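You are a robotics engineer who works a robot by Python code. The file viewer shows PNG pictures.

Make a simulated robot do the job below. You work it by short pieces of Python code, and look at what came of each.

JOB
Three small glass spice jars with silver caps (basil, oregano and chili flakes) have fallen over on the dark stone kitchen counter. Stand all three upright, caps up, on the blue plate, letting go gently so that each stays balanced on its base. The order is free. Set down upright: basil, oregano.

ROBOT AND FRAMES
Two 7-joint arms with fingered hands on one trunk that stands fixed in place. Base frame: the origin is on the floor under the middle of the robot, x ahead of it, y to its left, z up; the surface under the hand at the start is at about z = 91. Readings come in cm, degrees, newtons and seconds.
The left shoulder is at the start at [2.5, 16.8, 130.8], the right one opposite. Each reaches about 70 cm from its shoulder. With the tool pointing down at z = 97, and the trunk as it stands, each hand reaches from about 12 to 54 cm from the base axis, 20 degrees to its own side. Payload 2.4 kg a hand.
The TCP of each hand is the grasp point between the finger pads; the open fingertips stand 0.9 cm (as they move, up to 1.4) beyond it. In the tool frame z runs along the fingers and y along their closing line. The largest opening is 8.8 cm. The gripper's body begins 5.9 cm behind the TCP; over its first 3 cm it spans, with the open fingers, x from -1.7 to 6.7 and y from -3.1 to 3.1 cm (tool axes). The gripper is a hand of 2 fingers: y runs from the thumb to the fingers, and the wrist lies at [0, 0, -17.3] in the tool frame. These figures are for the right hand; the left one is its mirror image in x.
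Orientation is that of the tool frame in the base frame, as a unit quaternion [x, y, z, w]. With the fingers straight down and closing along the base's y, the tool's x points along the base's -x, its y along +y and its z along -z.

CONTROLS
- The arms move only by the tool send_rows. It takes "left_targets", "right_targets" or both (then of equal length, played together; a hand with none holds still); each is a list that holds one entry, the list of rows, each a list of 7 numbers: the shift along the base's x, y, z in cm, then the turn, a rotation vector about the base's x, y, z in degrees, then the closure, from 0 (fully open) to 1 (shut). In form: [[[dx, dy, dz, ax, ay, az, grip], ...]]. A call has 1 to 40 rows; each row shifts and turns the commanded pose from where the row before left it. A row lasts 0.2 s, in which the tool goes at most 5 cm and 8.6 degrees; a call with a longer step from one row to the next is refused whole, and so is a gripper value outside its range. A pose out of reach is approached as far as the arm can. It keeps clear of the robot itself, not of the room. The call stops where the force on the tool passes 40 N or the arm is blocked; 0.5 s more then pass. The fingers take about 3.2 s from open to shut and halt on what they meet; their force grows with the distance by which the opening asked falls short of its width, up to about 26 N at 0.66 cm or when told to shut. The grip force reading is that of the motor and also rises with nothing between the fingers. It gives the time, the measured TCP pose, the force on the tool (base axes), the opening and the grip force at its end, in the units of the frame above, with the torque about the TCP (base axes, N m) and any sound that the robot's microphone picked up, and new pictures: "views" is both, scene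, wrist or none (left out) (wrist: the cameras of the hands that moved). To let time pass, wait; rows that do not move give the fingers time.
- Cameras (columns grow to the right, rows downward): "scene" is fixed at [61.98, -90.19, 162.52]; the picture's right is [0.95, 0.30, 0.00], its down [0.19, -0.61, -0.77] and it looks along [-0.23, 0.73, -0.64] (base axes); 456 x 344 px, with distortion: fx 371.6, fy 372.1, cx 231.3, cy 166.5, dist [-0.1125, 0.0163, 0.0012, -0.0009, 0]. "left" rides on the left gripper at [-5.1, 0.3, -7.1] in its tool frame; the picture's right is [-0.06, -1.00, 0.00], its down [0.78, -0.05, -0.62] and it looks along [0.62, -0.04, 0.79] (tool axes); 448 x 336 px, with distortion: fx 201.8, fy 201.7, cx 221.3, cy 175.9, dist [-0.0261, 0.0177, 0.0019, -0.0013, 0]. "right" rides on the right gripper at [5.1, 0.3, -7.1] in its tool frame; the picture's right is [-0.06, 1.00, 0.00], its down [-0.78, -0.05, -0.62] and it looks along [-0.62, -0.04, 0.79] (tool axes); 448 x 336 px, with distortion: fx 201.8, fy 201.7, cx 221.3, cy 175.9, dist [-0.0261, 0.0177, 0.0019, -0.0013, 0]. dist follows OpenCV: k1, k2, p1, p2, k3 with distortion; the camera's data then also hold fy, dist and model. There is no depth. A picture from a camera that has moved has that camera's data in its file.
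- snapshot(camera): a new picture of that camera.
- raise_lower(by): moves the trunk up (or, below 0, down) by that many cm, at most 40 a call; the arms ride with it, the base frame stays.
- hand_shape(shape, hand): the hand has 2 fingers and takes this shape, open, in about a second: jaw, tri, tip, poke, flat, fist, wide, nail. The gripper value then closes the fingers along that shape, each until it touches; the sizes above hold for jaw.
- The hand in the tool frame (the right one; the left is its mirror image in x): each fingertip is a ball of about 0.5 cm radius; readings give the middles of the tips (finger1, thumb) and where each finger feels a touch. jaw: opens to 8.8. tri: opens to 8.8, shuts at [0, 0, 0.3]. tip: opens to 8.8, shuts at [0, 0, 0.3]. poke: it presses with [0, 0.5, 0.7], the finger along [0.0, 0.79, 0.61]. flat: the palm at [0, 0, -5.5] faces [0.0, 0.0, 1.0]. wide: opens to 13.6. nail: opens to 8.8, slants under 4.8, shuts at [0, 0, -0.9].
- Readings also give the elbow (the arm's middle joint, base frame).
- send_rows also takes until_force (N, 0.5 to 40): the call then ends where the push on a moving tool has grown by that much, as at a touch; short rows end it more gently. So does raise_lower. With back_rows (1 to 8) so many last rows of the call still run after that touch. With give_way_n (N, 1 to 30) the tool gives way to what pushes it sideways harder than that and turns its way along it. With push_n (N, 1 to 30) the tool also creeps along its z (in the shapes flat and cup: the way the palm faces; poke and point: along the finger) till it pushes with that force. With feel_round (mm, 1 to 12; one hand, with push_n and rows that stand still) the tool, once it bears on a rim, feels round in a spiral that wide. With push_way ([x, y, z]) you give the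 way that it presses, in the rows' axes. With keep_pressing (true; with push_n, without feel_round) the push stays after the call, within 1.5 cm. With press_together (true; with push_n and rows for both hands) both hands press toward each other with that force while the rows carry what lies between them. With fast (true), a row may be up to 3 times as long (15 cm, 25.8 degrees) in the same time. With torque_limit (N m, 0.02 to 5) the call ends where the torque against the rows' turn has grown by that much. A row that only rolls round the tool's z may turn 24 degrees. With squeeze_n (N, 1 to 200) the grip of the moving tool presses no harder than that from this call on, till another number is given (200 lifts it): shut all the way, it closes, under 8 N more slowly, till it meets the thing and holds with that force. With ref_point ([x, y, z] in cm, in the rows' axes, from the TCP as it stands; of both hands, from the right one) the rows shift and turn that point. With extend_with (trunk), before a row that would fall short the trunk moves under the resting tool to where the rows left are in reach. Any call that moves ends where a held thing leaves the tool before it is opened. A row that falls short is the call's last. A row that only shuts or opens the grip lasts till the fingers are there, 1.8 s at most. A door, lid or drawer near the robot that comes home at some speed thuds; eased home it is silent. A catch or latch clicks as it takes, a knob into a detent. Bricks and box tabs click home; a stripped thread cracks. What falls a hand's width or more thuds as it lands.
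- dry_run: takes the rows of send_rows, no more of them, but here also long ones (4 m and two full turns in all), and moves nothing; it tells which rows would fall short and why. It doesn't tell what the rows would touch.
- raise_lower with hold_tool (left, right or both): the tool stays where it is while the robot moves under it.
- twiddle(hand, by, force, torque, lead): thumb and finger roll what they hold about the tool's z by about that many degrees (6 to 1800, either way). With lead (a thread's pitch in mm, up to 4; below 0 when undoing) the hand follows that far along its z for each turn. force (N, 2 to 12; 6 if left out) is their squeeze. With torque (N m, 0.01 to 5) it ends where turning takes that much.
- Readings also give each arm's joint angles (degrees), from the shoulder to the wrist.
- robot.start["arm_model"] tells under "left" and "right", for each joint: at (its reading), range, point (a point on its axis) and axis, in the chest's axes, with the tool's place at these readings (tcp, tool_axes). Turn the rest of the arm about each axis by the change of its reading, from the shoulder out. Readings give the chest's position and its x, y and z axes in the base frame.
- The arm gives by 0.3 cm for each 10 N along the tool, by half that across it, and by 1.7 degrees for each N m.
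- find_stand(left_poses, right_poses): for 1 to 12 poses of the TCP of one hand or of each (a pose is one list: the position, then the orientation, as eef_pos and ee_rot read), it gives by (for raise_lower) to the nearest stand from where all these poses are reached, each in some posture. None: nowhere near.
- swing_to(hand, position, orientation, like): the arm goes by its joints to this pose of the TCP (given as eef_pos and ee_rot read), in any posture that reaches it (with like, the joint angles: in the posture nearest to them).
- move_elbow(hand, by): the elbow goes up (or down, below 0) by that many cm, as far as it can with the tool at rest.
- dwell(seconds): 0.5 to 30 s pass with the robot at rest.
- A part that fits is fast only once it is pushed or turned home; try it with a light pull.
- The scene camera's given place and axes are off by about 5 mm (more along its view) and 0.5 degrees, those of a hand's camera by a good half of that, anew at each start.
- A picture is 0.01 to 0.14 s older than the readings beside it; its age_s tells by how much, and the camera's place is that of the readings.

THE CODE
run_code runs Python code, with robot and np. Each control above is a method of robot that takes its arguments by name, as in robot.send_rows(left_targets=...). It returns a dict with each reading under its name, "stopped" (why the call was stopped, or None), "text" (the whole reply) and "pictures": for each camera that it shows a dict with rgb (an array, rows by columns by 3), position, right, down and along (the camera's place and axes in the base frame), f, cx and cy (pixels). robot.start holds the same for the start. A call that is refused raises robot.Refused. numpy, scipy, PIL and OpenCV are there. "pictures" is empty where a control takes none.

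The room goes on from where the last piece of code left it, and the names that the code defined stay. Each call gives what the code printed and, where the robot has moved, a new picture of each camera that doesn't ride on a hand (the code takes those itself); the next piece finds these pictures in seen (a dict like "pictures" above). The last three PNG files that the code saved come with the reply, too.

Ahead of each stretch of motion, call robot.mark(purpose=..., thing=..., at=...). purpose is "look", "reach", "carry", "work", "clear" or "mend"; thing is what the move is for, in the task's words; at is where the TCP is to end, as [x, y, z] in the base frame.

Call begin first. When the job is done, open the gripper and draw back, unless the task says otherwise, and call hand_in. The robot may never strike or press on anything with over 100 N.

Request:
begin()

```text
The code runs in /workdir/runs/start0.
clock: 0.0
left_eef_pos: [35.72, -2.9, 125.59]
left_ee_rot: [-0.001, 1.0, 0.001, -0.002]
left_force: [-0.3, -0.9, 0.3]
left_wrist_torque: [0.01, -0.05, 0.0]
left_opening: 8.78
left_finger_force: 0.0
left_shape: jaw
left_fingertips: [[0.02, 4.93, 0.31], [0.0, -5.0, 0.31]]
left_joint angles: [100.3, 13.2, -75.7, 91.9, -80.3, 105.9, -8.8]
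left_elbow: [29.02, 20.61, 136.08]
right_eef_pos: [22.99, -33.62, 126.36]
right_ee_rot: [-0.001, 1.0, 0.001, -0.001]
right_force: [0.4, -0.3, -0.2]
right_wrist_torque: [-0.01, -0.02, -0.01]
right_opening: 8.81
right_finger_force: 0.0
right_shape: jaw
right_fingertips: [[0.03, 4.91, 0.38], [-0.02, -4.86, 0.33]]
right_joint angles: [20.1, 139.0, -20.8, 124.3, -47.5, 70.4, 99.0]
right_elbow: [-1.5, -35.25, 150.24]
trunk travel left (down, up): [-53.7, 31.3]
chest position: [0.9, -0.14, 130.82]
chest axes: [[0.9997, 0.0004, -0.0239], [-0.0004, 1.0, 0.0013], [0.0239, -0.0013, 0.9997]]
at 0 s; pictures: scene
```

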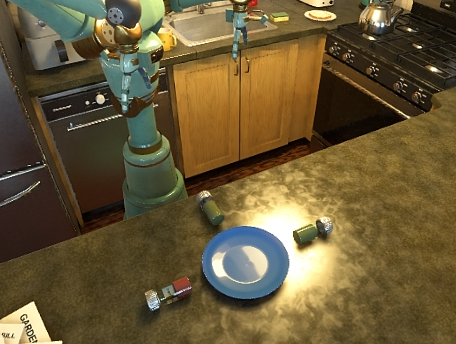

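```python
from PIL import Image
import cv2
print(robot.start.keys())
print(robot.start['arm_model'])
S=robot.start['pictures']['scene']
print({k:v for k,v in S.items() if k!='rgb'})
def up(rgb,box=None,k=4,name='a.png'):
    im=Image.fromarray(np.asarray(rgb).astype(np.uint8))
    if box: im=im.crop(box)
    im=im.resize((im.width*k,im.height*k),Image.BICUBIC); im.save(name)
up(S['rgb'],(120,170,360,330),5,'a.png')
L=robot.snapshot(camera='left');R=robot.snapshot(camera='right')
print(L['text'])
L=L['pictures']['left'];R=R['pictures']['right']
up(L['rgb'],None,2,'l.png');up(R['rgb'],None,2,'r.png')
print({k:v for k,v in L.items() if k!='rgb'})
print({k:v for k,v in R.items() if k!='rgb'})
```

```text
dict_keys(['stopped', 'text', 'clock', 'left_eef_pos', 'left_ee_rot', 'left_force', 'left_wrist_torque', 'left_opening', 'left_finger_force', 'left_shape', 'left_fingertips', 'left_joint angles', 'left_elbow', 'right_eef_pos', 'right_ee_rot', 'right_force', 'right_wrist_torque', 'right_opening', 'right_finger_force', 'right_shape', 'right_fingertips', 'right_joint angles', 'right_elbow', 'trunk travel left (down, up)', 'chest position', 'chest axes', 'pictures', 'arm_model'])
{'left': {'at': [100.34, 13.21, -75.7, 91.9, -80.31, 105.85, -8.83], 'range': [[-66.0, 170.0], [-23.0, 147.0], [-147.0, 147.0], [2.0, 144.0], [-164.0, 164.0], [-115.0, 115.0], [-172.0, 172.0]], 'point': [[1.67, 10.54, 0.02], [1.67, 16.95, 0.01], [9.44, 18.8, 1.45], [28.03, 20.54, 5.57], [31.81, 13.5, 8.31], [34.2, -2.63, 13.03], [34.34, -2.64, 7.54]], 'axis': [[0.0, -1.0, 0.0013], [-0.1819, 0.0013, 0.9833], [-0.9573, -0.2288, -0.1768], [0.2318, -0.2417, -0.9423], [-0.1411, 0.9501, -0.2784], [0.9878, 0.1539, 0.0248], [-0.0254, 0.0016, 0.9997]], 'slides': [False, False, False, False, False, False, False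], 'tcp': [34.64, -2.65, -4.27], 'tool_axes': [[-0.9997, -0.0005, -0.0254], [-0.0005, 1.0, -0.0016], [0.0254, -0.0016, -0.9997]]}, 'right': {'at': [20.14, 138.98, -20.84, 124.32, -47.54, 70.39, 99.02], 'range': [[-66.0, 170.0], [-23.0, 147.0], [-147.0, 147.0], [2.0, 144.0], [-164.0, 164.0], [-115.0, 115.0], [-172.0, 172.0]], 'point': [[1.67, -10.21, 0.05], [1.67, -16.62, 0.05], [-0.45, -21.93, 5.8], [-2.77, -35.07, 19.5], [5.61, -35.79, 18.78], [21.54, -33.28, 13.48], [21.68, -33.29, 7.98]], 'axis': [[0.0, -1.0, 0.0013], [-0.938, -0.0004, -0.3467], [-0.2616, -0.6554, 0.7085], [0.121, 0.706, 0.6978], [0.9383, 0.148, -0.3124], [-0.1573, 0.9875, -0.0046], [0.025, -0.0007, -0.9997]], 'slides': [False, False, False, False, False, False, False], 'tcp': [21.97, -33.29, -3.83], 'tool_axes': [[-0.9997, -0.0005, -0.025], [-0.0005, 1.0, -0.0007], [0.025, -0.0007, -0.9997]]}}
{'position': array([ 61.98, -90.19, 162.52]), 'right': array([0.9533, 0.3019, 0.    ]), 'down': array([ 0.1929, -0.6092, -0.7692]), 'along': array([-0.2322,  0.7333, -0.639 ]), 'f': 371.6, 'cx': 231.3, 'cy': 166.5, 'fy': 372.1, 'dist': array([-0.1125,  0.0163,  0.0012, -0.0009,  0.    ]), 'model': 'radial', 'age_s': 0.036}
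taken
{'position': array([ 40.84,  -2.62, 132.67]), 'right': array([ 0.0641, -0.9979, -0.0013]), 'down': array([-0.7832, -0.051 ,  0.6196]), 'along': array([-0.6185, -0.0387, -0.7848]), 'f': 201.8, 'cx': 221.3, 'cy': 175.9, 'fy': 201.7, 'dist': array([-0.0261,  0.0177,  0.0019, -0.0013,  0.    ]), 'model': 'radial', 'age_s': 0.057}
{'position': array([ 18.14, -33.29, 133.4 ]), 'right': array([6.030e-02, 9.981e-01, 8.000e-04]), 'down': array([ 0.7851, -0.0479,  0.6174]), 'along': array([ 0.6164, -0.0366, -0.7865]), 'f': 201.8, 'cx': 221.3, 'cy': 175.9, 'fy': 201.7, 'dist': array([-0.0261,  0.0177,  0.0019, -0.0013,  0.    ]), 'model': 'radial', 'age_s': 0.046}
at 0 s; pictures: a.png, l.png, r.png
```

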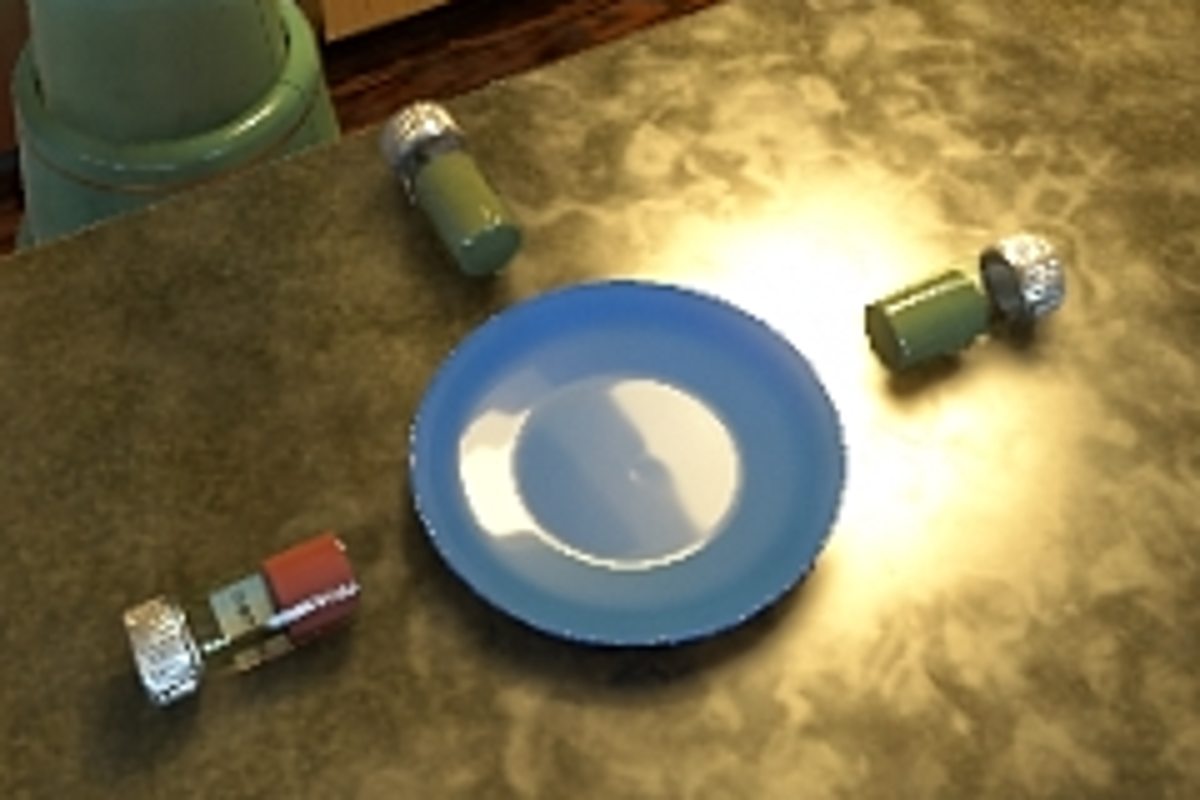

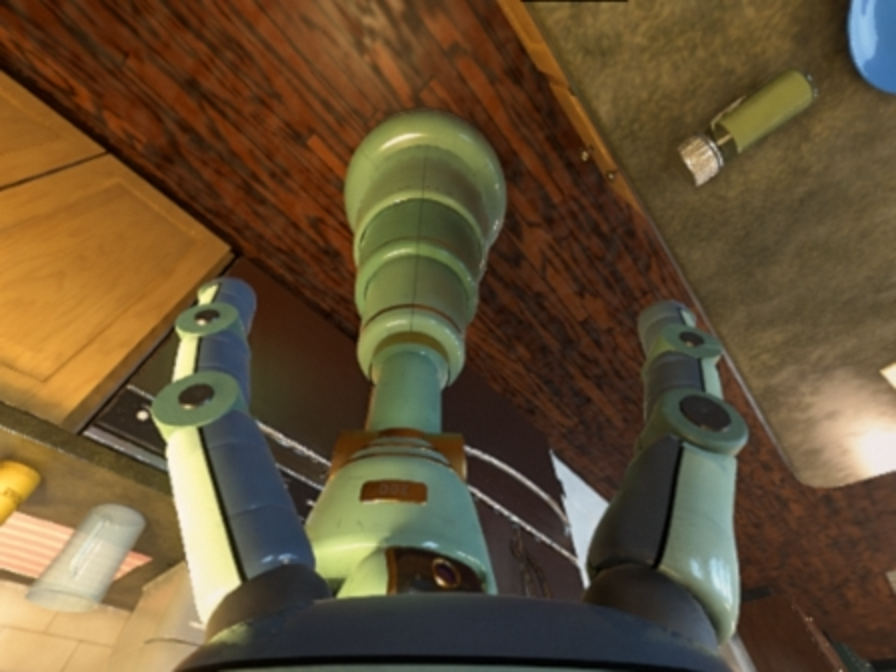

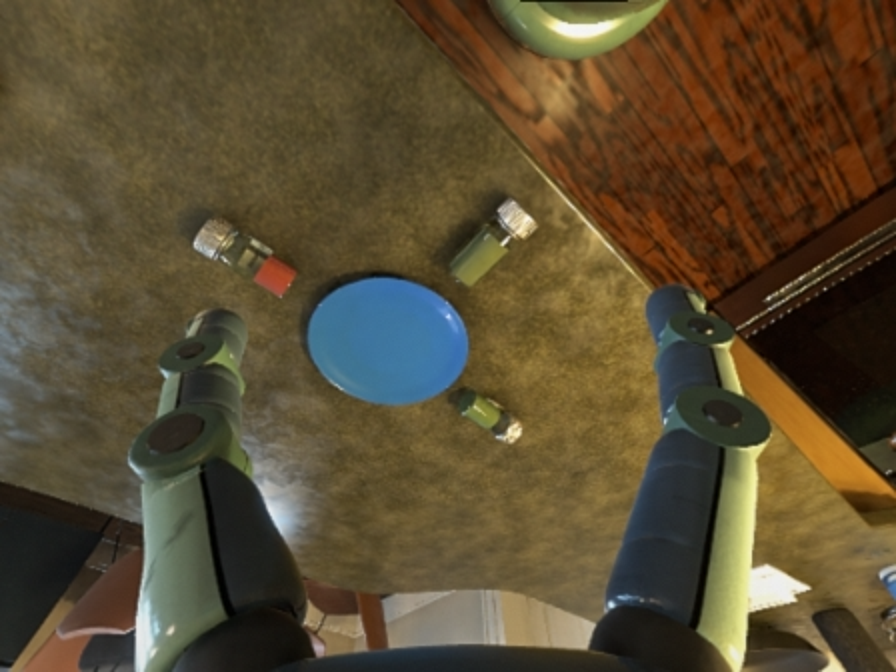

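```python
def K(c): return np.array([[c['f'],0,c['cx']],[0,c['fy'],c['cy']],[0,0,1.]])
def ray(c,u,v):
    p=cv2.undistortPoints(np.array([[[u,v]]],float),K(c),np.array(c['dist']))[0,0]
    d=p[0]*np.array(c['right'])+p[1]*np.array(c['down'])+np.array(c['along'])
    return np.array(c['position']),d/np.linalg.norm(d)
def onz(c,u,v,z):
    o,d=ray(c,u,v); return o+d*(z-o[2])/d[2]
def proj(c,P):
    P=np.atleast_2d(P)-np.array(c['position'])
    Q=np.stack([P@c['right'],P@c['down'],P@c['along']],1)
    return cv2.projectPoints(Q,np.zeros(3),np.zeros(3),K(c),np.array(c['dist']))[0][:,0]
def tri(*obs):
    A=np.zeros((3,3));b=np.zeros(3);rs=[]
    for c,u,v in obs:
        o,d=ray(c,u,v);M=np.eye(3)-np.outer(d,d);A+=M;b+=M@o;rs.append((o,M))
    p=np.linalg.solve(A,b)
    return p,[round(float(np.linalg.norm(M@(p-o))),2) for o,M in rs]
up(R['rgb'],(85,85,285,235),6,'r.png')
up(L['rgb'],(320,0,448,110),8,'l.png')
```

```text
at 0 s; pictures: r.png, l.png
```

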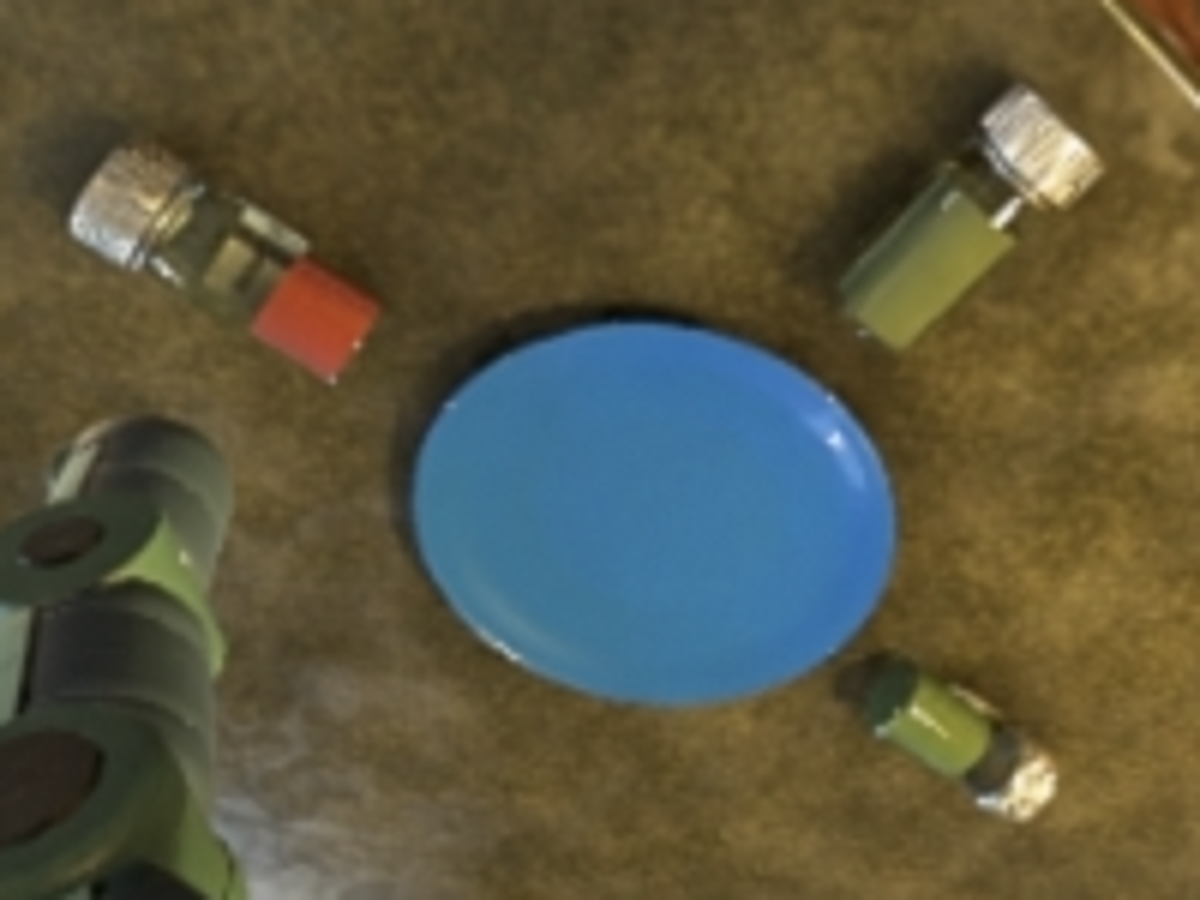

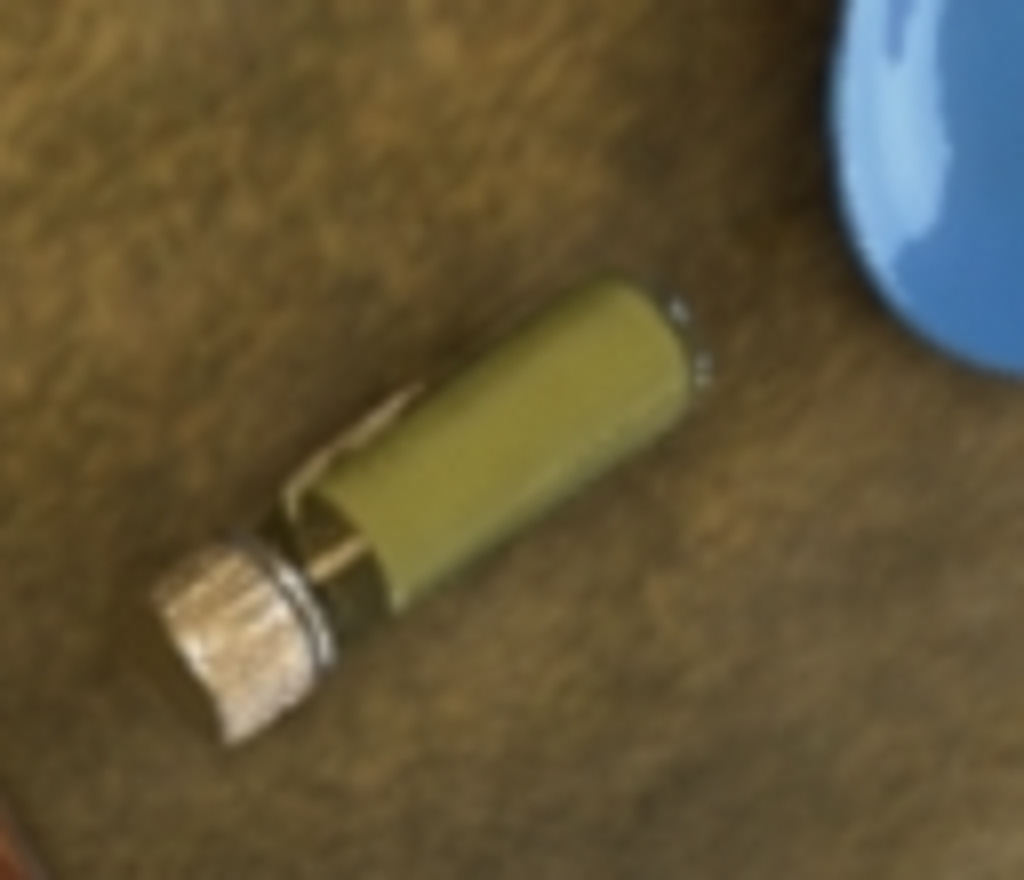

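```python
s=lambda x,y:(S,120+(x+.5)/5-.5,170+(y+.5)/5-.5)
r=lambda x,y:(R,85+(x+.5)/6-.5,85+(y+.5)/6-.5)
l=lambda x,y:(L,320+(x+.5)/8-.5,(y+.5)/8-.5)
np.set_printoptions(precision=2,suppress=True)
print('chili cap',tri(s(163,650),r(130,208)))
print('chili red',tri(s(311,586),r(316,318)))
print('ore cap',tri(s(423,140),r(1041,147)),tri(s(423,140),r(1041,147),l(240,640)),tri(r(1041,147),l(240,640)))
print('ore fill',tri(s(467,213),r(925,262)),tri(s(467,213),r(925,262),l(505,435)),tri(r(925,262),l(505,435)))
print('bas cap',tri(s(1023,277),r(1018,782)))
print('bas fill',tri(s(927,320),r(928,718)))
from scipy.optimize import least_squares
rimS=[s(*p) for p in [(411,460),(425,385),(480,323),(550,289),(630,279),(700,294),(770,333),(825,395),(847,465),(830,535),(775,600),(700,636),(630,645),(560,637),(490,603),(435,540)]]
rimR=[r(*p) for p in [(413,500),(440,410),(520,350),(640,320),(750,343),(835,400),(885,470),(895,530),(870,610),(800,675),(670,706),(560,685),(480,635),(430,565)]]
def res(p):
    return [np.linalg.norm(onz(*o,p[2])[:2]-p[:2])-p[3] for o in rimS+rimR]
f=least_squares(res,[45,-35,93,9]);print(f.x,f.fun)
for z in (91,91.5,92):
    P=np.array([onz(*s(*p),z) for p in [(514,470),(625,376),(741,470),(625,568)]]);print(P,P.mean(0))
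```

```text
chili cap (array([ 33.65, -57.31,  93.74]), [0.89, 0.89])
chili red (array([ 38.29, -52.47,  93.43]), [0.81, 0.81])
ore cap (array([ 33.51, -26.17,  93.46]), [0.81, 0.81]) (array([ 33.59, -26.24,  93.53]), [0.79, 0.85, 0.16]) (array([ 33.39, -26.73,  92.58]), [0.23, 0.23])
ore fill (array([ 37.47, -30.15,  93.27]), [0.72, 0.72]) (array([ 37.65, -30.18,  93.25]), [0.65, 0.82, 0.31]) (array([ 37.66, -30.73,  92.2 ]), [0.3, 0.3])
bas cap (array([ 65.35, -25.93,  93.37]), [0.42, 0.42])
bas fill (array([ 61.05, -30.18,  93.15]), [0.72, 0.72])
[ 49.09 -41.44  93.38   9.94] [-0.9  -0.51 -0.2   0.13  0.42  0.4   0.36  0.46  0.58  0.38  0.16 -0.08
 -0.28 -0.37 -0.62 -0.93  0.67  0.84  0.64  0.67  0.39  0.   -0.22 -0.49
 -0.77 -0.77 -0.48 -0.07  0.21  0.4 ]
[[ 44.59 -42.06  91.  ]
 [ 47.96 -35.28  91.  ]
 [ 54.59 -38.93  91.  ]
 [ 50.92 -45.53  91.  ]] [ 49.52 -40.45  91.  ]
[[ 44.72 -42.4   91.5 ]
 [ 48.06 -35.67  91.5 ]
 [ 54.64 -39.29  91.5 ]
 [ 51.   -45.84  91.5 ]] [ 49.6 -40.8  91.5]
[[ 44.84 -42.74  92.  ]
 [ 48.16 -36.05  92.  ]
 [ 54.69 -39.65  92.  ]
 [ 51.07 -46.15  92.  ]] [ 49.69 -41.15  92.  ]
at 0 s; pictures: none, as the robot has not moved
```

```python
from scipy.spatial.transform import Rotation as Ro, Slerp
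Z=np.array([0,0,1.])
def hv(d): return np.array([np.cos(np.radians(d)),np.sin(np.radians(d)),0])
def pickR(adeg,th,psi=0,sg=1):
    a=hv(adeg);t=np.radians(th)
    z=-np.cos(t)*Z-np.sin(t)*a; x=sg*(np.cos(t)*a-np.sin(t)*Z)
    return Ro.from_rotvec(a*np.radians(psi))*Ro.from_matrix(np.stack([x,np.cross(z,x),z],1))
def placeR(yaw,th,sg=1):
    a=hv(yaw);t=np.radians(th)
    z=np.cos(t)*a-np.sin(t)*Z; x=sg*(np.cos(t)*Z+np.sin(t)*a)
    return Ro.from_matrix(np.stack([x,np.cross(z,x),z],1))
def pose(p,Rr): return [float(v) for v in list(p)+list(Rr.as_quat())]
for th in (-15,0,10,20,30):
  for psi in (0,-15,-25):
    Rr=pickR(45,th,psi)
    o=robot.find_stand(right_poses=[pose([62.5,-29,93.1],Rr)])
    o2=robot.find_stand(left_poses=[pose([62.5,-29,93.1],pickR(45,th,psi,-1))])
    print(th,psi,np.array([62.5,-29,93.1])-17.3*Rr.apply(Z),o['text'],'|',o2['text'])
```

```text
-15 0 [ 59.33 -32.17 109.81] by: None | by: None
-15 -15 [ 56.28 -29.11 109.24] by: None | by: None
-15 -25 [ 54.34 -27.17 108.24] by: None | by: None
0 0 [ 62.5 -29.  110.4] by: None | by: None
0 -15 [ 59.33 -25.83 109.81] by: None | by: None
0 -25 [ 57.33 -23.83 108.78] by: None | by: None
10 0 [ 64.62 -26.88 110.14] by: None | by: None
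10 -15 [ 61.51 -23.76 109.56] by: None | by: None
10 -25 [ 59.53 -21.78 108.54] by: None | by: None
20 0 [ 66.68 -24.82 109.36] by: None | by: None
20 -15 [ 63.71 -21.84 108.8 ] by: None | by: None
20 -25 [ 61.83 -19.96 107.83] by: None | by: None
30 0 [ 68.62 -22.88 108.08] by: None | by: None
30 -15 [ 65.87 -20.14 107.57] by: None | by: None
30 -25 [ 64.14 -18.41 106.68] by: None | by: None
at 0 s; pictures: scene
```

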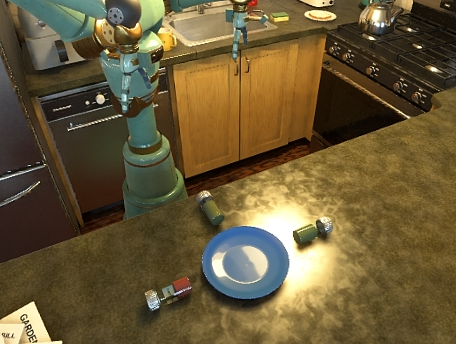

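```python
AM=robot.start['arm_model']
CP=np.array(robot.start['chest position']);CA=np.array(robot.start['chest axes']).T
def fk(q,h='right',cp=None,ca=None,full=False):
    cp=CP if cp is None else cp; ca=CA if ca is None else ca
    m=AM[h];Rm=np.eye(3);t=np.zeros(3);pts=[]
    for i in range(7):
        p=np.array(m['point'][i]);ax=np.array(m['axis'][i]);ax=ax/np.linalg.norm(ax)
        pts.append(cp+ca@(Rm@p+t))
        Ri=cv2.Rodrigues(ax*np.radians(q[i]-m['at'][i]))[0]
        t=t+Rm@(p-Ri@p);Rm=Rm@Ri
    P=cp+ca@(Rm@np.array(m['tcp'])+t);Q=ca@Rm@np.array(m['tool_axes']).T
    return (P,Q,np.array(pts)) if full else (P,Q)
print(fk(robot.start['right_joint angles'],full=True))
for q4 in (2,10,20,30,40):
    P,Q,pts=fk([90,10,0,q4,0,0,0],full=True);print(q4,np.linalg.norm(pts[5]-pts[1]),pts[5],P)
print(Q)
for d in (54,56,58,60,62,64,66):
    p=np.array([2.5,-16.8,93.1])+hv(-11.5)*(d-4)
    print(d-4,p,robot.find_stand(right_poses=[pose(p,pickR(45,0))])['text'])
for th in (-60,-45,-30,-15,0,15):
  for psi in (0,-15,-30,-45,-60):
    Rr=pickR(45,th,psi)
    o=robot.find_stand(right_poses=[pose([62.5,-29,93.1],Rr)])
    w=np.array([62.5,-29,93.1])-17.3*Rr.apply(Z)
    print(th,psi,w,round(np.hypot(w[0]-2.5,w[1]+16.8),1),o['text'])
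```

```text
(array([ 22.79, -33.41, 126.43]), array([[-1., -0.,  0.],
       [-0.,  1.,  0.],
       [-0.,  0., -1.]]), array([[  2.57, -10.35, 130.82],
       [  2.58, -16.76, 130.81],
       [  0.6 , -22.08, 136.6 ],
       [ -1.38, -35.23, 150.34],
       [  6.98, -35.94, 149.42],
       [ 22.78, -33.42, 143.75],
       [ 22.79, -33.42, 138.25]]))
2 52.07911714653956 [ 53.88 -25.79 130.59] [ 70.93 -28.77 130.83]
10 52.27297760930765 [ 53.97 -25.79 134.09] [ 70.82 -28.73 136.74]
20 52.1577395791072 [ 53.41 -25.68 138.43] [ 69.56 -28.49 144.01]
30 51.646172981732406 [ 52.11 -25.44 142.6 ] [ 67.06 -28.02 150.95]
40 50.74219036385874 [ 50.13 -25.07 146.49] [ 63.42 -27.36 157.34]
[[ 0.17 -0.62  0.77]
 [ 0.98  0.11 -0.13]
 [-0.    0.78  0.63]]
50 [ 51.5  -26.77  93.1 ] by: -30.0
52 [ 53.46 -27.17  93.1 ] by: -30.0
54 [ 55.42 -27.57  93.1 ] by: None
56 [ 57.38 -27.96  93.1 ] by: None
58 [ 59.34 -28.36  93.1 ] by: None
60 [ 61.3  -28.76  93.1 ] by: None
62 [ 63.26 -29.16  93.1 ] by: None
-60 0 [ 51.91 -39.59 101.75] 54.4 by: None
-60 -15 [ 50.32 -38.01 101.46] 52.3 by: -40.0
-60 -30 [ 48.85 -36.54 100.59] 50.4 by: -40.0
-60 -45 [ 47.58 -35.27  99.22] 48.7 by: -40.0
-60 -60 [ 46.61 -34.3   97.42] 47.5 by: -40.0
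-45 0 [ 53.85 -37.65 105.33] 55.4 by: None
-45 -15 [ 51.61 -35.41 104.92] 52.5 by: -30.0
-45 -30 [ 49.52 -33.32 103.69] 49.8 by: -30.0
-45 -45 [ 47.73 -31.53 101.75] 47.6 by: -40.0
-45 -60 [ 46.36 -30.16  99.22] 45.8 by: -40.0
-30 0 [ 56.38 -35.12 108.08] 56.9 by: None
-30 -15 [ 53.64 -32.37 107.57] 53.5 by: None
-30 -30 [ 51.09 -29.82 106.08] 50.3 by: -30.0
-30 -45 [ 48.89 -27.63 103.69] 47.6 by: -30.0
-30 -60 [ 47.21 -25.94 100.59] 45.6 by: -40.0
-15 0 [ 59.33 -32.17 109.81] 58.9 by: None
-15 -15 [ 56.28 -29.11 109.24] 55.2 by: None
-15 -30 [ 53.43 -26.26 107.57] 51.8 by: -30.0
-15 -45 [ 50.98 -23.81 104.92] 49.0 by: -30.0
-15 -60 [ 49.1  -21.93 101.46] 46.9 by: -40.0
0 0 [ 62.5 -29.  110.4] 61.2 by: None
0 -15 [ 59.33 -25.83 109.81] 57.5 by: None
0 -30 [ 56.38 -22.88 108.08] 54.2 by: None
0 -45 [ 53.85 -20.35 105.33] 51.5 by: -30.0
0 -60 [ 51.91 -18.41 101.75] 49.4 by: -40.0
15 0 [ 65.67 -25.83 109.81] 63.8 by: None
15 -15 [ 62.61 -22.78 109.24] 60.4 by: None
15 -30 [ 59.76 -19.93 107.57] 57.3 by: None
15 -45 [ 57.31 -17.48 104.92] 54.8 by: None
15 -60 [ 55.43 -15.6  101.46] 52.9 by: -40.0
at 0 s; pictures: scene
```

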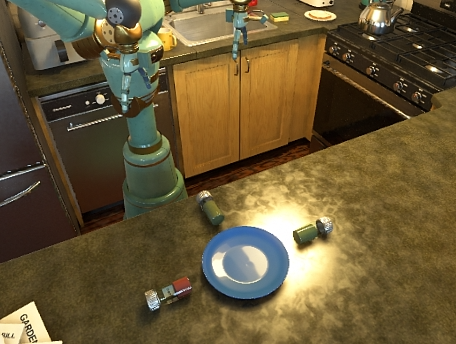

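```python
def adj(c,x):
    c=dict(c);Rr=Ro.from_rotvec(np.radians(x[3:6]));c['position']=np.array(c['position'])+x[:3]
    for k in('right','down','along'):c[k]=Rr.apply(c[k])
    return c
pts=[[s(163,650),r(130,208)],[s(311,586),r(316,318)],[s(423,140),r(1041,147),l(240,640)],[s(467,213),r(925,262),l(505,435)],[s(1023,277),r(1012,776)],[s(927,320),r(928,718)]]
def ba(x):
    cs={id(S):adj(S,x[:6]),id(R):adj(R,x[6:12]),id(L):adj(L,x[12:18])}
    e=list(x[:3]/.5)+list(x[3:6]/.4)+list(x[6:9]/.25)+list(x[9:12]/.25)+list(x[12:15]/.25)+list(x[15:18]/.25)
    pl=x[18:22]
    for o in rimS+rimR: e.append((np.linalg.norm(onz(cs[id(o[0])],o[1],o[2],pl[2])[:2]-pl[:2])-pl[3])/.12)
    for i,ob in enumerate(pts):
        P=x[22+3*i:25+3*i]
        for o in ob: e+=list((proj(cs[id(o[0])],P)[0]-o[1:])/.6)
        e.append((P[2]-x[-1])/.1)
    e.append((x[-1]-92.9)/.5)
    return e
x0=np.r_[np.zeros(18),f.x,np.concatenate([tri(*o)[0] for o in pts]),93]
b=least_squares(ba,x0);print(b.cost,b.x[:18].reshape(3,6),b.x[18:22],b.x[22:-1].reshape(-1,3),sep='\n')
S2=adj(S,b.x[:6]);R2=adj(R,b.x[6:12]);L2=adj(L,b.x[12:18])
print('edge',[onz(R2,u/2,v/2,91) for u,v in[(396,0),(520,150),(645,288)]],[onz(S2,u,v,91) for u,v in[(0,263),(188,197),(264,170)]])
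print('inner',np.array([onz(S2,*s(*p)[1:],91.5) for p in [(514,470),(625,376),(741,470),(625,568)]]))
for n,a_,b_ in [('chili',(95,185),(360,348)),('ore',(1062,127),(864,326))]:
    A=onz(R2,*r(*a_)[1:],92.9);B=onz(R2,*r(*b_)[1:],92.9);print(n,A,B,np.linalg.norm(A-B))
print('cap w',np.linalg.norm(onz(R2,*r(1018,85)[1:],92.9)-onz(R2,*r(1103,170)[1:],92.9)))
RNG=np.array(AM['right']['range'])
def ik(p,Rr,dz,q0,ez=None):
    cp=CP+[0,0,dz];M=Rr.as_matrix()
    def e(q):
        P,Q,pp=fk(q,cp=cp,full=True)
        return np.r_[P-p,20*cv2.Rodrigues(Q@M.T)[0][:,0],0.0005*(q-q0),0 if ez is None else .03*(pp[3][2]-ez)]
    o=least_squares(e,np.clip(q0,RNG[:,0]+1,RNG[:,1]-1),bounds=(RNG[:,0],RNG[:,1]),max_nfev=60)
    return o.x,np.linalg.norm(o.fun[:6]),fk(o.x,cp=cp,full=True)[2][3]
def interp(p0,R0,p1,R1,n):
    rv=(R1*R0.inv()).as_rotvec()
    return [(np.array(p0)+(np.array(p1)-p0)*t,Ro.from_rotvec(rv*t)*R0) for t in np.linspace(0,1,n+1)[1:]]
way=[('b1',[61,-30.5,93],pickR(45,-45,-15)),('b down',[47,-23,93],pickR(60,-45,-15)),('b2',[48,-22,93],pickR(60,25)),('b place',[50.5,-44,97],placeR(-15,25)),
('c',[36,-55,93],pickR(-134,25)),('c place',[50.5,-39,97],placeR(-50,25)),('o',[36,-29,93],pickR(135,25)),('o place',[46,-41.5,97],placeR(-5,25))]
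q=np.array(robot.start['right_joint angles']);p0=np.array(robot.start['right_eef_pos'])-[0,0,20];R0=Ro.from_quat(robot.start['right_ee_rot'])
for n,p1,R1 in way:
    mx=0
    for p,Rr in interp(p0,R0,p1,R1,6):
        q,e,el=ik(p,Rr,-20,q,115);mx=max(mx,e)
    print(n,q.round(),round(e,2),round(mx,2),el,np.degrees((R1*R0.inv()).magnitude()).round());p0=np.array(p1);R0=R1
```

```text
20.291772304368614
[[-0.46 -0.54  0.58 -0.36 -0.15  0.27]
 [ 0.41  0.11 -0.2   0.25 -0.04  0.12]
 [-0.29  0.02 -0.01  0.01  0.19 -0.17]]
[ 49.02 -41.62  93.06   9.95]
[[ 33.56 -57.6   93.19]
 [ 38.19 -52.66  93.13]
 [ 33.24 -26.39  93.24]
 [ 37.36 -30.31  93.14]
 [ 64.96 -26.1   93.17]
 [ 60.76 -30.23  93.14]]
edge [array([ 15.89, -36.47,  91.  ]), array([ 27.47, -26.01,  91.  ]), array([ 43.46, -10.18,  91.  ])] [array([ -6.4 , -60.27,  91.  ]), array([ 27.99, -25.25,  91.  ]), array([45.12, -7.77, 91.  ])]
inner [[ 44.17 -43.31  91.5 ]
 [ 47.5  -36.56  91.5 ]
 [ 54.11 -40.14  91.5 ]
 [ 50.48 -46.71  91.5 ]]
chili [ 32.74 -58.72  92.9 ] [ 39.56 -51.47  92.9 ] 9.952765181205221
ore [ 32.79 -25.7   92.9 ] [ 39.83 -32.58  92.9 ] 9.842511562153417
cap w 4.281241860775099
b1 [-66. 147.  14.  57.  29.  28. 165.] 3.27 3.27 [ 24.86 -30.9  117.28] 133.0
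b down [-53. 127.  23.  95.  -6.  19. 172.] 0.01 1.53 [ 18.06 -37.6  118.84] 15.0
b2 [-54. 147.   8.  74. -14.  49. 172.] 17.96 17.96 [ 23.   -31.14 121.51] 71.0
b place [-66. 105.  48.  90.  25. -25. 172.] 0.23 14.33 [ 11.7  -42.29 112.66] 112.0
c [-66. 115.  20.  32. 164. -77. 172.] 0.35 0.49 [ 14.87 -40.88 113.17] 138.0
c place [-66. 121.  56.  89.  46. -66. 172.] 6.49 6.85 [ 17.79 -38.78 115.52] 117.0
o [ 41. -23.  35. 124. 131. 110.  75.] 0.02 19.16 [20.53 -7.63 92.56] 176.0
o place [103.  -4. 115. 102. 151.  79. 156.] 0.0 0.07 [ 29.42 -17.43 115.02] 152.0
at 0 s; pictures: none, as the robot has not moved
```

```python
def swivel(pp):
    n=pp[5]-pp[1];n/=np.linalg.norm(n);u=Z-n*n[2];u/=np.linalg.norm(u);v=np.cross(n,u);e=pp[3]-pp[1]
    return np.degrees(np.arctan2(e@v,e@u))
wrap=lambda a:(np.array(a)+180)%360-180
def iks(p,Rr,dz,q0,sw):
    cp=CP+[0,0,dz];M=Rr.as_matrix()
    def e(q):
        P,Q,pp=fk(q,cp=cp,full=True)
        return np.r_[P-p,20*cv2.Rodrigues(Q@M.T)[0][:,0],.1*wrap(swivel(pp)-sw)]
    o=least_squares(e,q0,max_nfev=80)
    return o.x,np.linalg.norm(o.fun),fk(o.x,cp=cp,full=True)[2][3]
print(swivel(fk(robot.start['right_joint angles'],full=True)[2]))
for n,p1,R1 in way:
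    for sw in (0,30,60,90,120):
        best=None
        for q0 in ([90,70,-sw*0+60,70,0,50,0],[90,70,60,70,90,50,90],[90,70,-60,70,-90,50,-90]):
            q,e,el=iks(p1,R1,-20,np.array(q0,float),sw)
            if best is None or e<best[1]-.01:best=(q,e,el)
        q,e,el=best;q=wrap(q)
        if q[5]<0:q[4:]=wrap([q[4]+180,-q[5],q[6]+180])
        print(n,sw,q.round(),'alt',wrap([q[4]+180,-q[5],q[6]+180]).round(),round(e,2),el.round())
```

```text
50.82323517305115
b1 0 [ 97.  23. 178.  25.  50.  50. 170.] alt [-130.  -50.  -10.] 0.0 [ 28. -27. 111.]
b1 30 [  95.   29. -152.   25.   16.   47.  177.] alt [-164.  -47.   -3.] 0.0 [ 27. -29. 110.]
b1 60 [  91.   33. -120.   25.  -20.   47. -174.] alt [160. -47.   6.] 0.0 [ 26. -30. 109.]
b1 90 [  83.   35.  -87.   25.  -54.   51. -167.] alt [126. -51.  13.] 0.0 [ 26. -30. 108.]
b1 120 [  76.   33.  -54.   25.  -85.   57. -164.] alt [ 95. -57.  16.] 0.0 [ 26. -29. 106.]
b down 0 [130.  18. 166.  95.  79.  44. 114.] alt [-101.  -44.  -66.] 0.0 [ 24. -26. 125.]
b down 30 [ 132.   40. -174.   95.   43.   24.  133.] alt [-137.  -24.  -47.] 0.0 [ 20. -34. 122.]
b down 60 [ 120.   60. -143.   95.  -34.   22. -165.] alt [146. -22.  15.] 0.0 [ 17. -39. 116.]
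b down 90 [  74.   68.  -81.   95.  -76.   41. -140.] alt [104. -41.  40.] 0.0 [ 15. -41. 108.]
b down 120 [  38.   55.  -27.   95.  -97.   64. -138.] alt [ 83. -64.  42.] 0.0 [ 14. -38.  99.]
b2 0 [ 114.   -1. -180.   52.  -22.   75. -140.] alt [158. -75.  40.] 0.0 [ 29. -16. 119.]
b2 30 [ 111.   11. -152.   52.  -51.   83. -129.] alt [129. -83.  51.] 0.0 [ 29. -21. 117.]
b2 60 [ 102.   20. -122.   52.  -78.   95. -123.] alt [102. -95.  57.] 0.0 [ 29. -24. 114.]
b2 90 [  89.   24.  -90.   52. -105.  109. -124.] alt [  75. -109.   56.] 0.0 [ 28. -25. 110.]
b2 120 [  76.   20.  -58.   52. -135.  121. -131.] alt [  45. -121.   49.] 0.0 [ 28. -24. 105.]
b place 0 [131.  29. 159.  90. 146.  35. 110.] alt [-34. -35. -70.] 0.0 [ 22. -31. 124.]
b place 30 [136.  49. 177.  90. 161.  24.  69.] alt [ -19.  -24. -111.] 0.0 [ 17. -37. 121.]
b place 60 [ 128.   69. -154.   90. -167.   23.   13.] alt [  13.  -23. -167.] 0.0 [ 13. -41. 115.]
b place 90 [  60.   77.  -66.   90. -148.   32.  -31.] alt [ 32. -32. 149.] 0.0 [ 11. -43. 107.]
b place 120 [  25.   60.  -11.   90. -145.   45.  -61.] alt [ 35. -45. 119.] 0.0 [ 11. -40.  99.]
c 0 [108.  56. 166.  25.  25.  82. -18.] alt [-155.  -82.  162.] 0.0 [ 17. -39. 113.]
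c 30 [ 108.   62. -165.   25.   -6.   80.  -11.] alt [174. -80. 169.] 0.0 [ 16. -40. 112.]
c 60 [ 100.   67. -128.   25.  -36.   83.   -5.] alt [144. -83. 175.] 0.0 [ 15. -41. 111.]
c 90 [ 85.  69. -85.  25. -65.  88.  -1.] alt [115. -88. 179.] 0.0 [ 15. -41. 110.]
c 120 [ 71.  66. -42.  25. -95.  94.   0.] alt [  85.  -94. -180.] 0.0 [ 15. -41. 108.]
c place 0 [ 127.   12.  171.   93. -128.   41.   63.] alt [  52.  -41. -117.] 0.0 [ 25. -23. 124.]
c place 30 [ 126.   33. -167.   93. -135.   58.   43.] alt [  45.  -58. -137.] 0.0 [ 23. -31. 122.]
c place 60 [ 113.   52. -136.   93. -147.   72.   24.] alt [  33.  -72. -156.] 0.0 [ 20. -37. 116.]
c place 90 [  78.   59.  -85.   93. -163.   82.    3.] alt [  17.  -82. -177.] 0.0 [ 18. -39. 107.]
c place 120 [ 46.  49. -38.  93. 180.  85. -19.] alt [ -0. -85. 161.] 0.0 [ 18. -36.  99.]
o 0 [ 146.    8.  168.  124.  -98.   13. -144.] alt [ 82. -13.  36.] 0.0 [ 20. -21. 131.]
o 30 [ 148.   34. -176.  124. -101.   40. -154.] alt [ 79. -40.  26.] 0.0 [ 17. -32. 128.]
o 60 [ 139.   58. -153.  124. -108.   66. -162.] alt [ 72. -66.  18.] 0.0 [ 15. -39. 120.]
o 90 [  84.   73.  -87.  124. -119.   91. -173.] alt [ 61. -91.   7.] 0.0 [ 13. -42. 110.]
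o 120 [  34.   57.  -24.  124. -135.  113.  170.] alt [  45. -113.  -10.] 0.0 [ 13. -39.  99.]
o place 0 [137.  30. 152. 102. 133.  45. 111.] alt [-47. -45. -69.] 0.0 [ 20. -31. 126.]
o place 30 [148.  51. 165. 102. 139.  28.  82.] alt [-41. -28. -98.] 0.0 [ 14. -38. 123.]
o place 60 [154.  73. 180. 102. 177.  17.  21.] alt [  -3.  -17. -159.] 0.0 [  9. -43. 116.]
o place 90 [   8.   83.  -14.  102. -140.   26.  -43.] alt [ 40. -26. 137.] 0.0 [  6. -44. 107.]
o place 120 [   4.   61.    9.  102. -133.   44.  -73.] alt [ 47. -44. 107.] 0.0 [  6. -41.  98.]
at 0 s; pictures: none, as the robot has not moved
```

```python
Rb1=pickR(41,-45,-13);Pb1=np.array([60.8,-30.2,93.3])
pre=Pb1-8*Rb1.apply(Z)+[-0.5,0,0.5]
DZ=-22
for sw in (60,75,90):
    print(iks(pre,Rb1,DZ,np.array([85,35,-87,35,-54,51,-167.]),sw),iks(Pb1,Rb1,DZ,np.array([85,35,-87,35,-54,51,-167.]),sw))
qg=iks(pre,Rb1,DZ,np.array([85,35,-87,35,-54,51,-167.]),88)[0]
q0=np.array(robot.start['right_joint angles'])
for t in np.linspace(0,1,8):
    P,Q,pp=fk(q0+(qg-q0)*t,full=True);print(P,pp[3],Q[:,2])
print(pre)
```

```text
(array([ 119.85,   51.76, -138.32,   63.34,  -30.17,   38.35, -154.27]), np.float64(2.882030958743971e-08), array([ 19.52, -36.86, 115.72])) (array([  97.18,   37.31, -123.54,   36.35,  -25.36,   42.03, -162.32]), np.float64(2.8597666170925185e-07), array([ 25.51, -31.32, 109.68]))
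(array([ 109.65,   56.4 , -117.07,   63.35,  -49.98,   43.61, -144.75]), np.float64(2.9753614888930025e-08), array([ 19.11, -37.92, 113.  ])) (array([  91.99,   39.2 , -106.  ,   36.35,  -43.79,   44.78, -156.5 ]), np.float64(3.8357345417769585e-08), array([ 25.22, -31.79, 108.36]))
(array([  96.06,   58.35,  -92.65,   63.35,  -66.58,   50.55, -138.9 ]), np.float64(1.8487716210323213e-08), array([ 19.06, -38.33, 110.09])) (array([  86.22,   39.74,  -88.01,   36.36,  -60.79,   48.62, -152.43]), np.float64(4.418208781113353e-05), array([ 25.05, -31.93, 106.95]))
[ 22.79 -33.41 126.43] [ -1.38 -35.23 150.34] [ 0.  0. -1.]
[ 25.65 -37.22 125.78] [ -3.04 -39.09 145.24] [ 0.22  0.16 -0.96]
[ 28.91 -40.11 123.79] [ -2.56 -41.88 139.81] [ 0.38  0.28 -0.88]
[ 33.1  -41.36 121.08] [ -0.03 -43.49 134.94] [ 0.48  0.36 -0.8 ]
[ 38.27 -40.77 118.67] [  4.13 -43.88 131.41] [ 0.54  0.42 -0.73]
[ 44.02 -38.67 117.48] [  9.23 -43.08 129.74] [ 0.57  0.44 -0.7 ]
[ 49.82 -35.81 118.19] [ 14.48 -41.18 130.14] [ 0.59  0.41 -0.69]
[ 55.2  -32.95 121.31] [ 19.05 -38.31 132.48] [ 0.64  0.34 -0.69]
[ 55.2  -32.95  99.31]
at 0 s; pictures: none, as the robot has not moved
```

```python
def st(o):
    global cur
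    cur=o
    print('stopped',o['stopped'],'| pos',o['right_eef_pos'],'q',o['right_joint angles'],'elb',o['right_elbow'],'F',o['right_force'],'T',o['right_wrist_torque'],'open',o['right_opening'],'gf',o['right_finger_force'])
    return o
pre=pre+[0,0,0.7]
robot.mark(purpose='reach',thing='basil jar',at=Pb1.tolist())
o=st(robot.swing_to(hand='right',position=(pre+[0,0,22]).tolist(),orientation=Rb1.as_quat().tolist(),like=qg.tolist()))
if o['stopped'] is None and o['right_elbow'][2]>124:
    o=st(robot.raise_lower(by=-22))
print(o['text'])
W1=robot.snapshot(camera='right')['pictures']['right'];up(W1['rgb'],None,3,'r.png')
```

```text
stopped None | pos [55.1, -32.91, 122.1] q [96.7, 59.4, -91.6, 65.5, -68.4, 51.4, -136.8] elb [18.43, -38.85, 132.18] F [0.2, 0.6, -0.7] T [0.0, -0.02, -0.02] open 8.81 gf 0.1
stopped None | pos [55.12, -32.93, 100.1] q [81.1, 61.8, -58.6, 73.5, -85.7, 61.6, -130.2] elb [19.4, -39.6, 106.37] F [1.1, -0.2, 0.1] T [-0.01, -0.01, 0.04] open 8.81 gf 0.1
clock: 8.2
left_eef_pos: [35.69, -3.09, 103.63]
left_ee_rot: [0.0, 1.0, 0.001, -0.002]
left_force: [-0.5, 0.0, 0.6]
left_wrist_torque: [0.03, -0.04, -0.02]
left_opening: 8.78
left_finger_force: 0.1
left_shape: jaw
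left_fingertips: [[0.02, 4.93, 0.31], [0.0, -5.0, 0.31]]
left_joint angles: [103.6, 13.7, -72.9, 97.5, -79.8, 107.6, -3.5]
left_elbow: [31.1, 20.64, 113.19]
right_eef_pos: [55.12, -32.93, 100.1]
right_ee_rot: [0.845, 0.362, 0.392, -0.037]
right_force: [1.1, -0.2, 0.1]
right_wrist_torque: [-0.01, -0.01, 0.04]
right_opening: 8.81
right_finger_force: 0.1
right_shape: jaw
right_fingertips: [[0.03, 4.91, 0.38], [-0.03, -4.93, 0.29]]
right_joint angles: [81.1, 61.8, -58.6, 73.5, -85.7, 61.6, -130.2]
right_elbow: [19.4, -39.6, 106.37]
trunk travel left (down, up): [-31.7, 53.3]
chest position: [3.15, -0.17, 108.98]
chest axes: [[0.9942, 0.0002, -0.1076], [0.0, 1.0, 0.0015], [0.1076, -0.0015, 0.9942]]
at 8 s; pictures: scene, r.png
```

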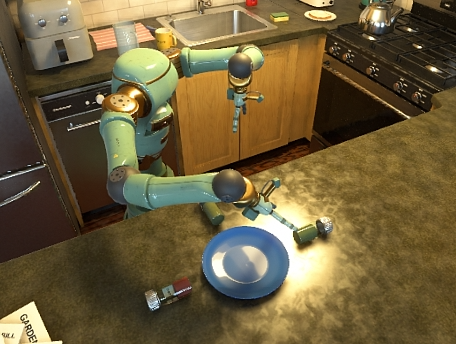

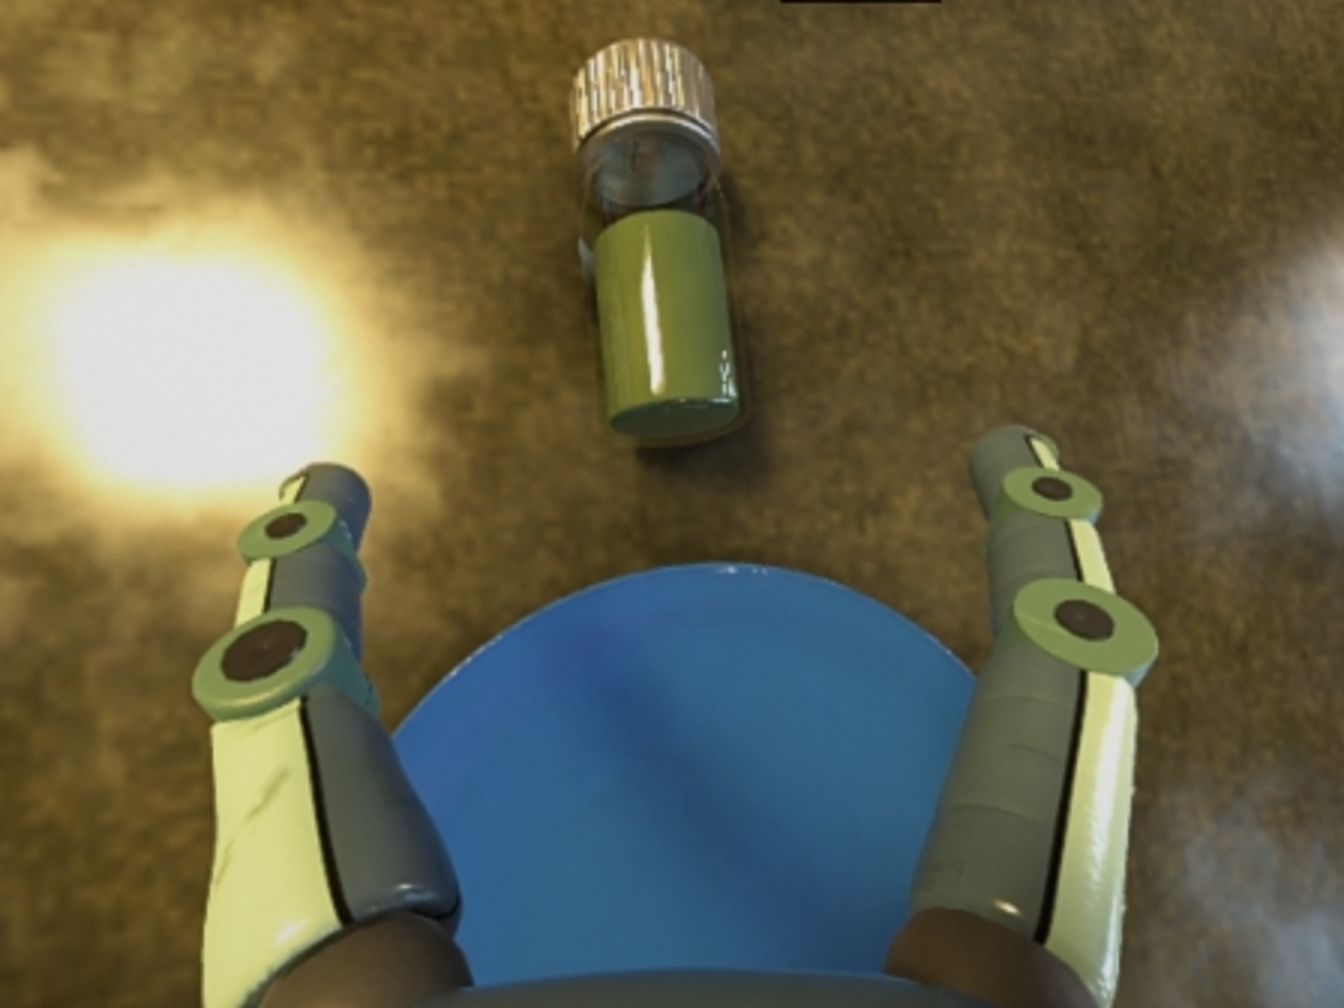

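```python
from PIL import ImageDraw
def circ(c,ax,r_,n=48):
    ax=np.array(ax,float);u=np.cross(ax,[.3,.5,.8]);u/=np.linalg.norm(u);v=np.cross(ax,u)
    t=np.linspace(0,2*np.pi,n);return np.array(c)+r_*(np.outer(np.cos(t),u)+np.outer(np.sin(t),v))
def jar(B,a,Lj=9.8): return [circ(B,a,2.1),circ(B+a*(Lj-2.1),a,2.1),circ(B+a*Lj,a,2.1)]
def ov(c,curves,name,k=3,box=None):
    im=Image.fromarray(np.asarray(c['rgb']).astype(np.uint8));im=im.resize((im.width*k,im.height*k),Image.BICUBIC);d=ImageDraw.Draw(im)
    for cv in curves:
        uv=(proj(c,cv)+.5)*k-.5;d.line([tuple(p) for p in np.clip(uv,-1e4,1e4)],fill=(255,0,255),width=1)
    if box: im=im.crop([v*k for v in box])
    im.save(name)
w=lambda c,x,y,k=3:(c,(x+.5)/k-.5,(y+.5)/k-.5)
for z in (92.6,93.1):
    a1=onz(*w(W1,574,150),z);a2=onz(*w(W1,720,148),z);b1=onz(*w(W1,608,424),z);b2=onz(*w(W1,739,408),z)
    print((a1+a2)/2,np.linalg.norm(a1-a2),(b1+b2)/2,np.linalg.norm(b1-b2))
    d=(a1+a2-b1-b2);print(np.degrees(np.arctan2(d[1],d[0])))
PC=np.array([49.02,-41.62,93.06])
ov(W1,jar(np.array([58.7,-32.3,93.1]),hv(44.5))+[circ(PC,Z,9.95,100)],'r.png')
print(tri(w(W1,674,416),r(893,690)),tri(w(W1,674,416),(S2,)+s(885,336)[1:]))
```

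```text
[ 65.07 -26.23  92.6 ] 4.439991443766268 [ 59.14 -31.92  92.6 ] 3.7980773681108544
43.82195783064246
[ 64.7  -26.43  93.1 ] 4.301760078767327 [ 58.95 -31.94  93.1 ] 3.679830874707655
43.821957830642425
(array([ 59.26, -32.07,  92.2 ]), [0.19, 0.19]) (array([ 58.98, -31.89,  93.23]), [0.11, 0.11])
at 8 s; pictures: r.png
```

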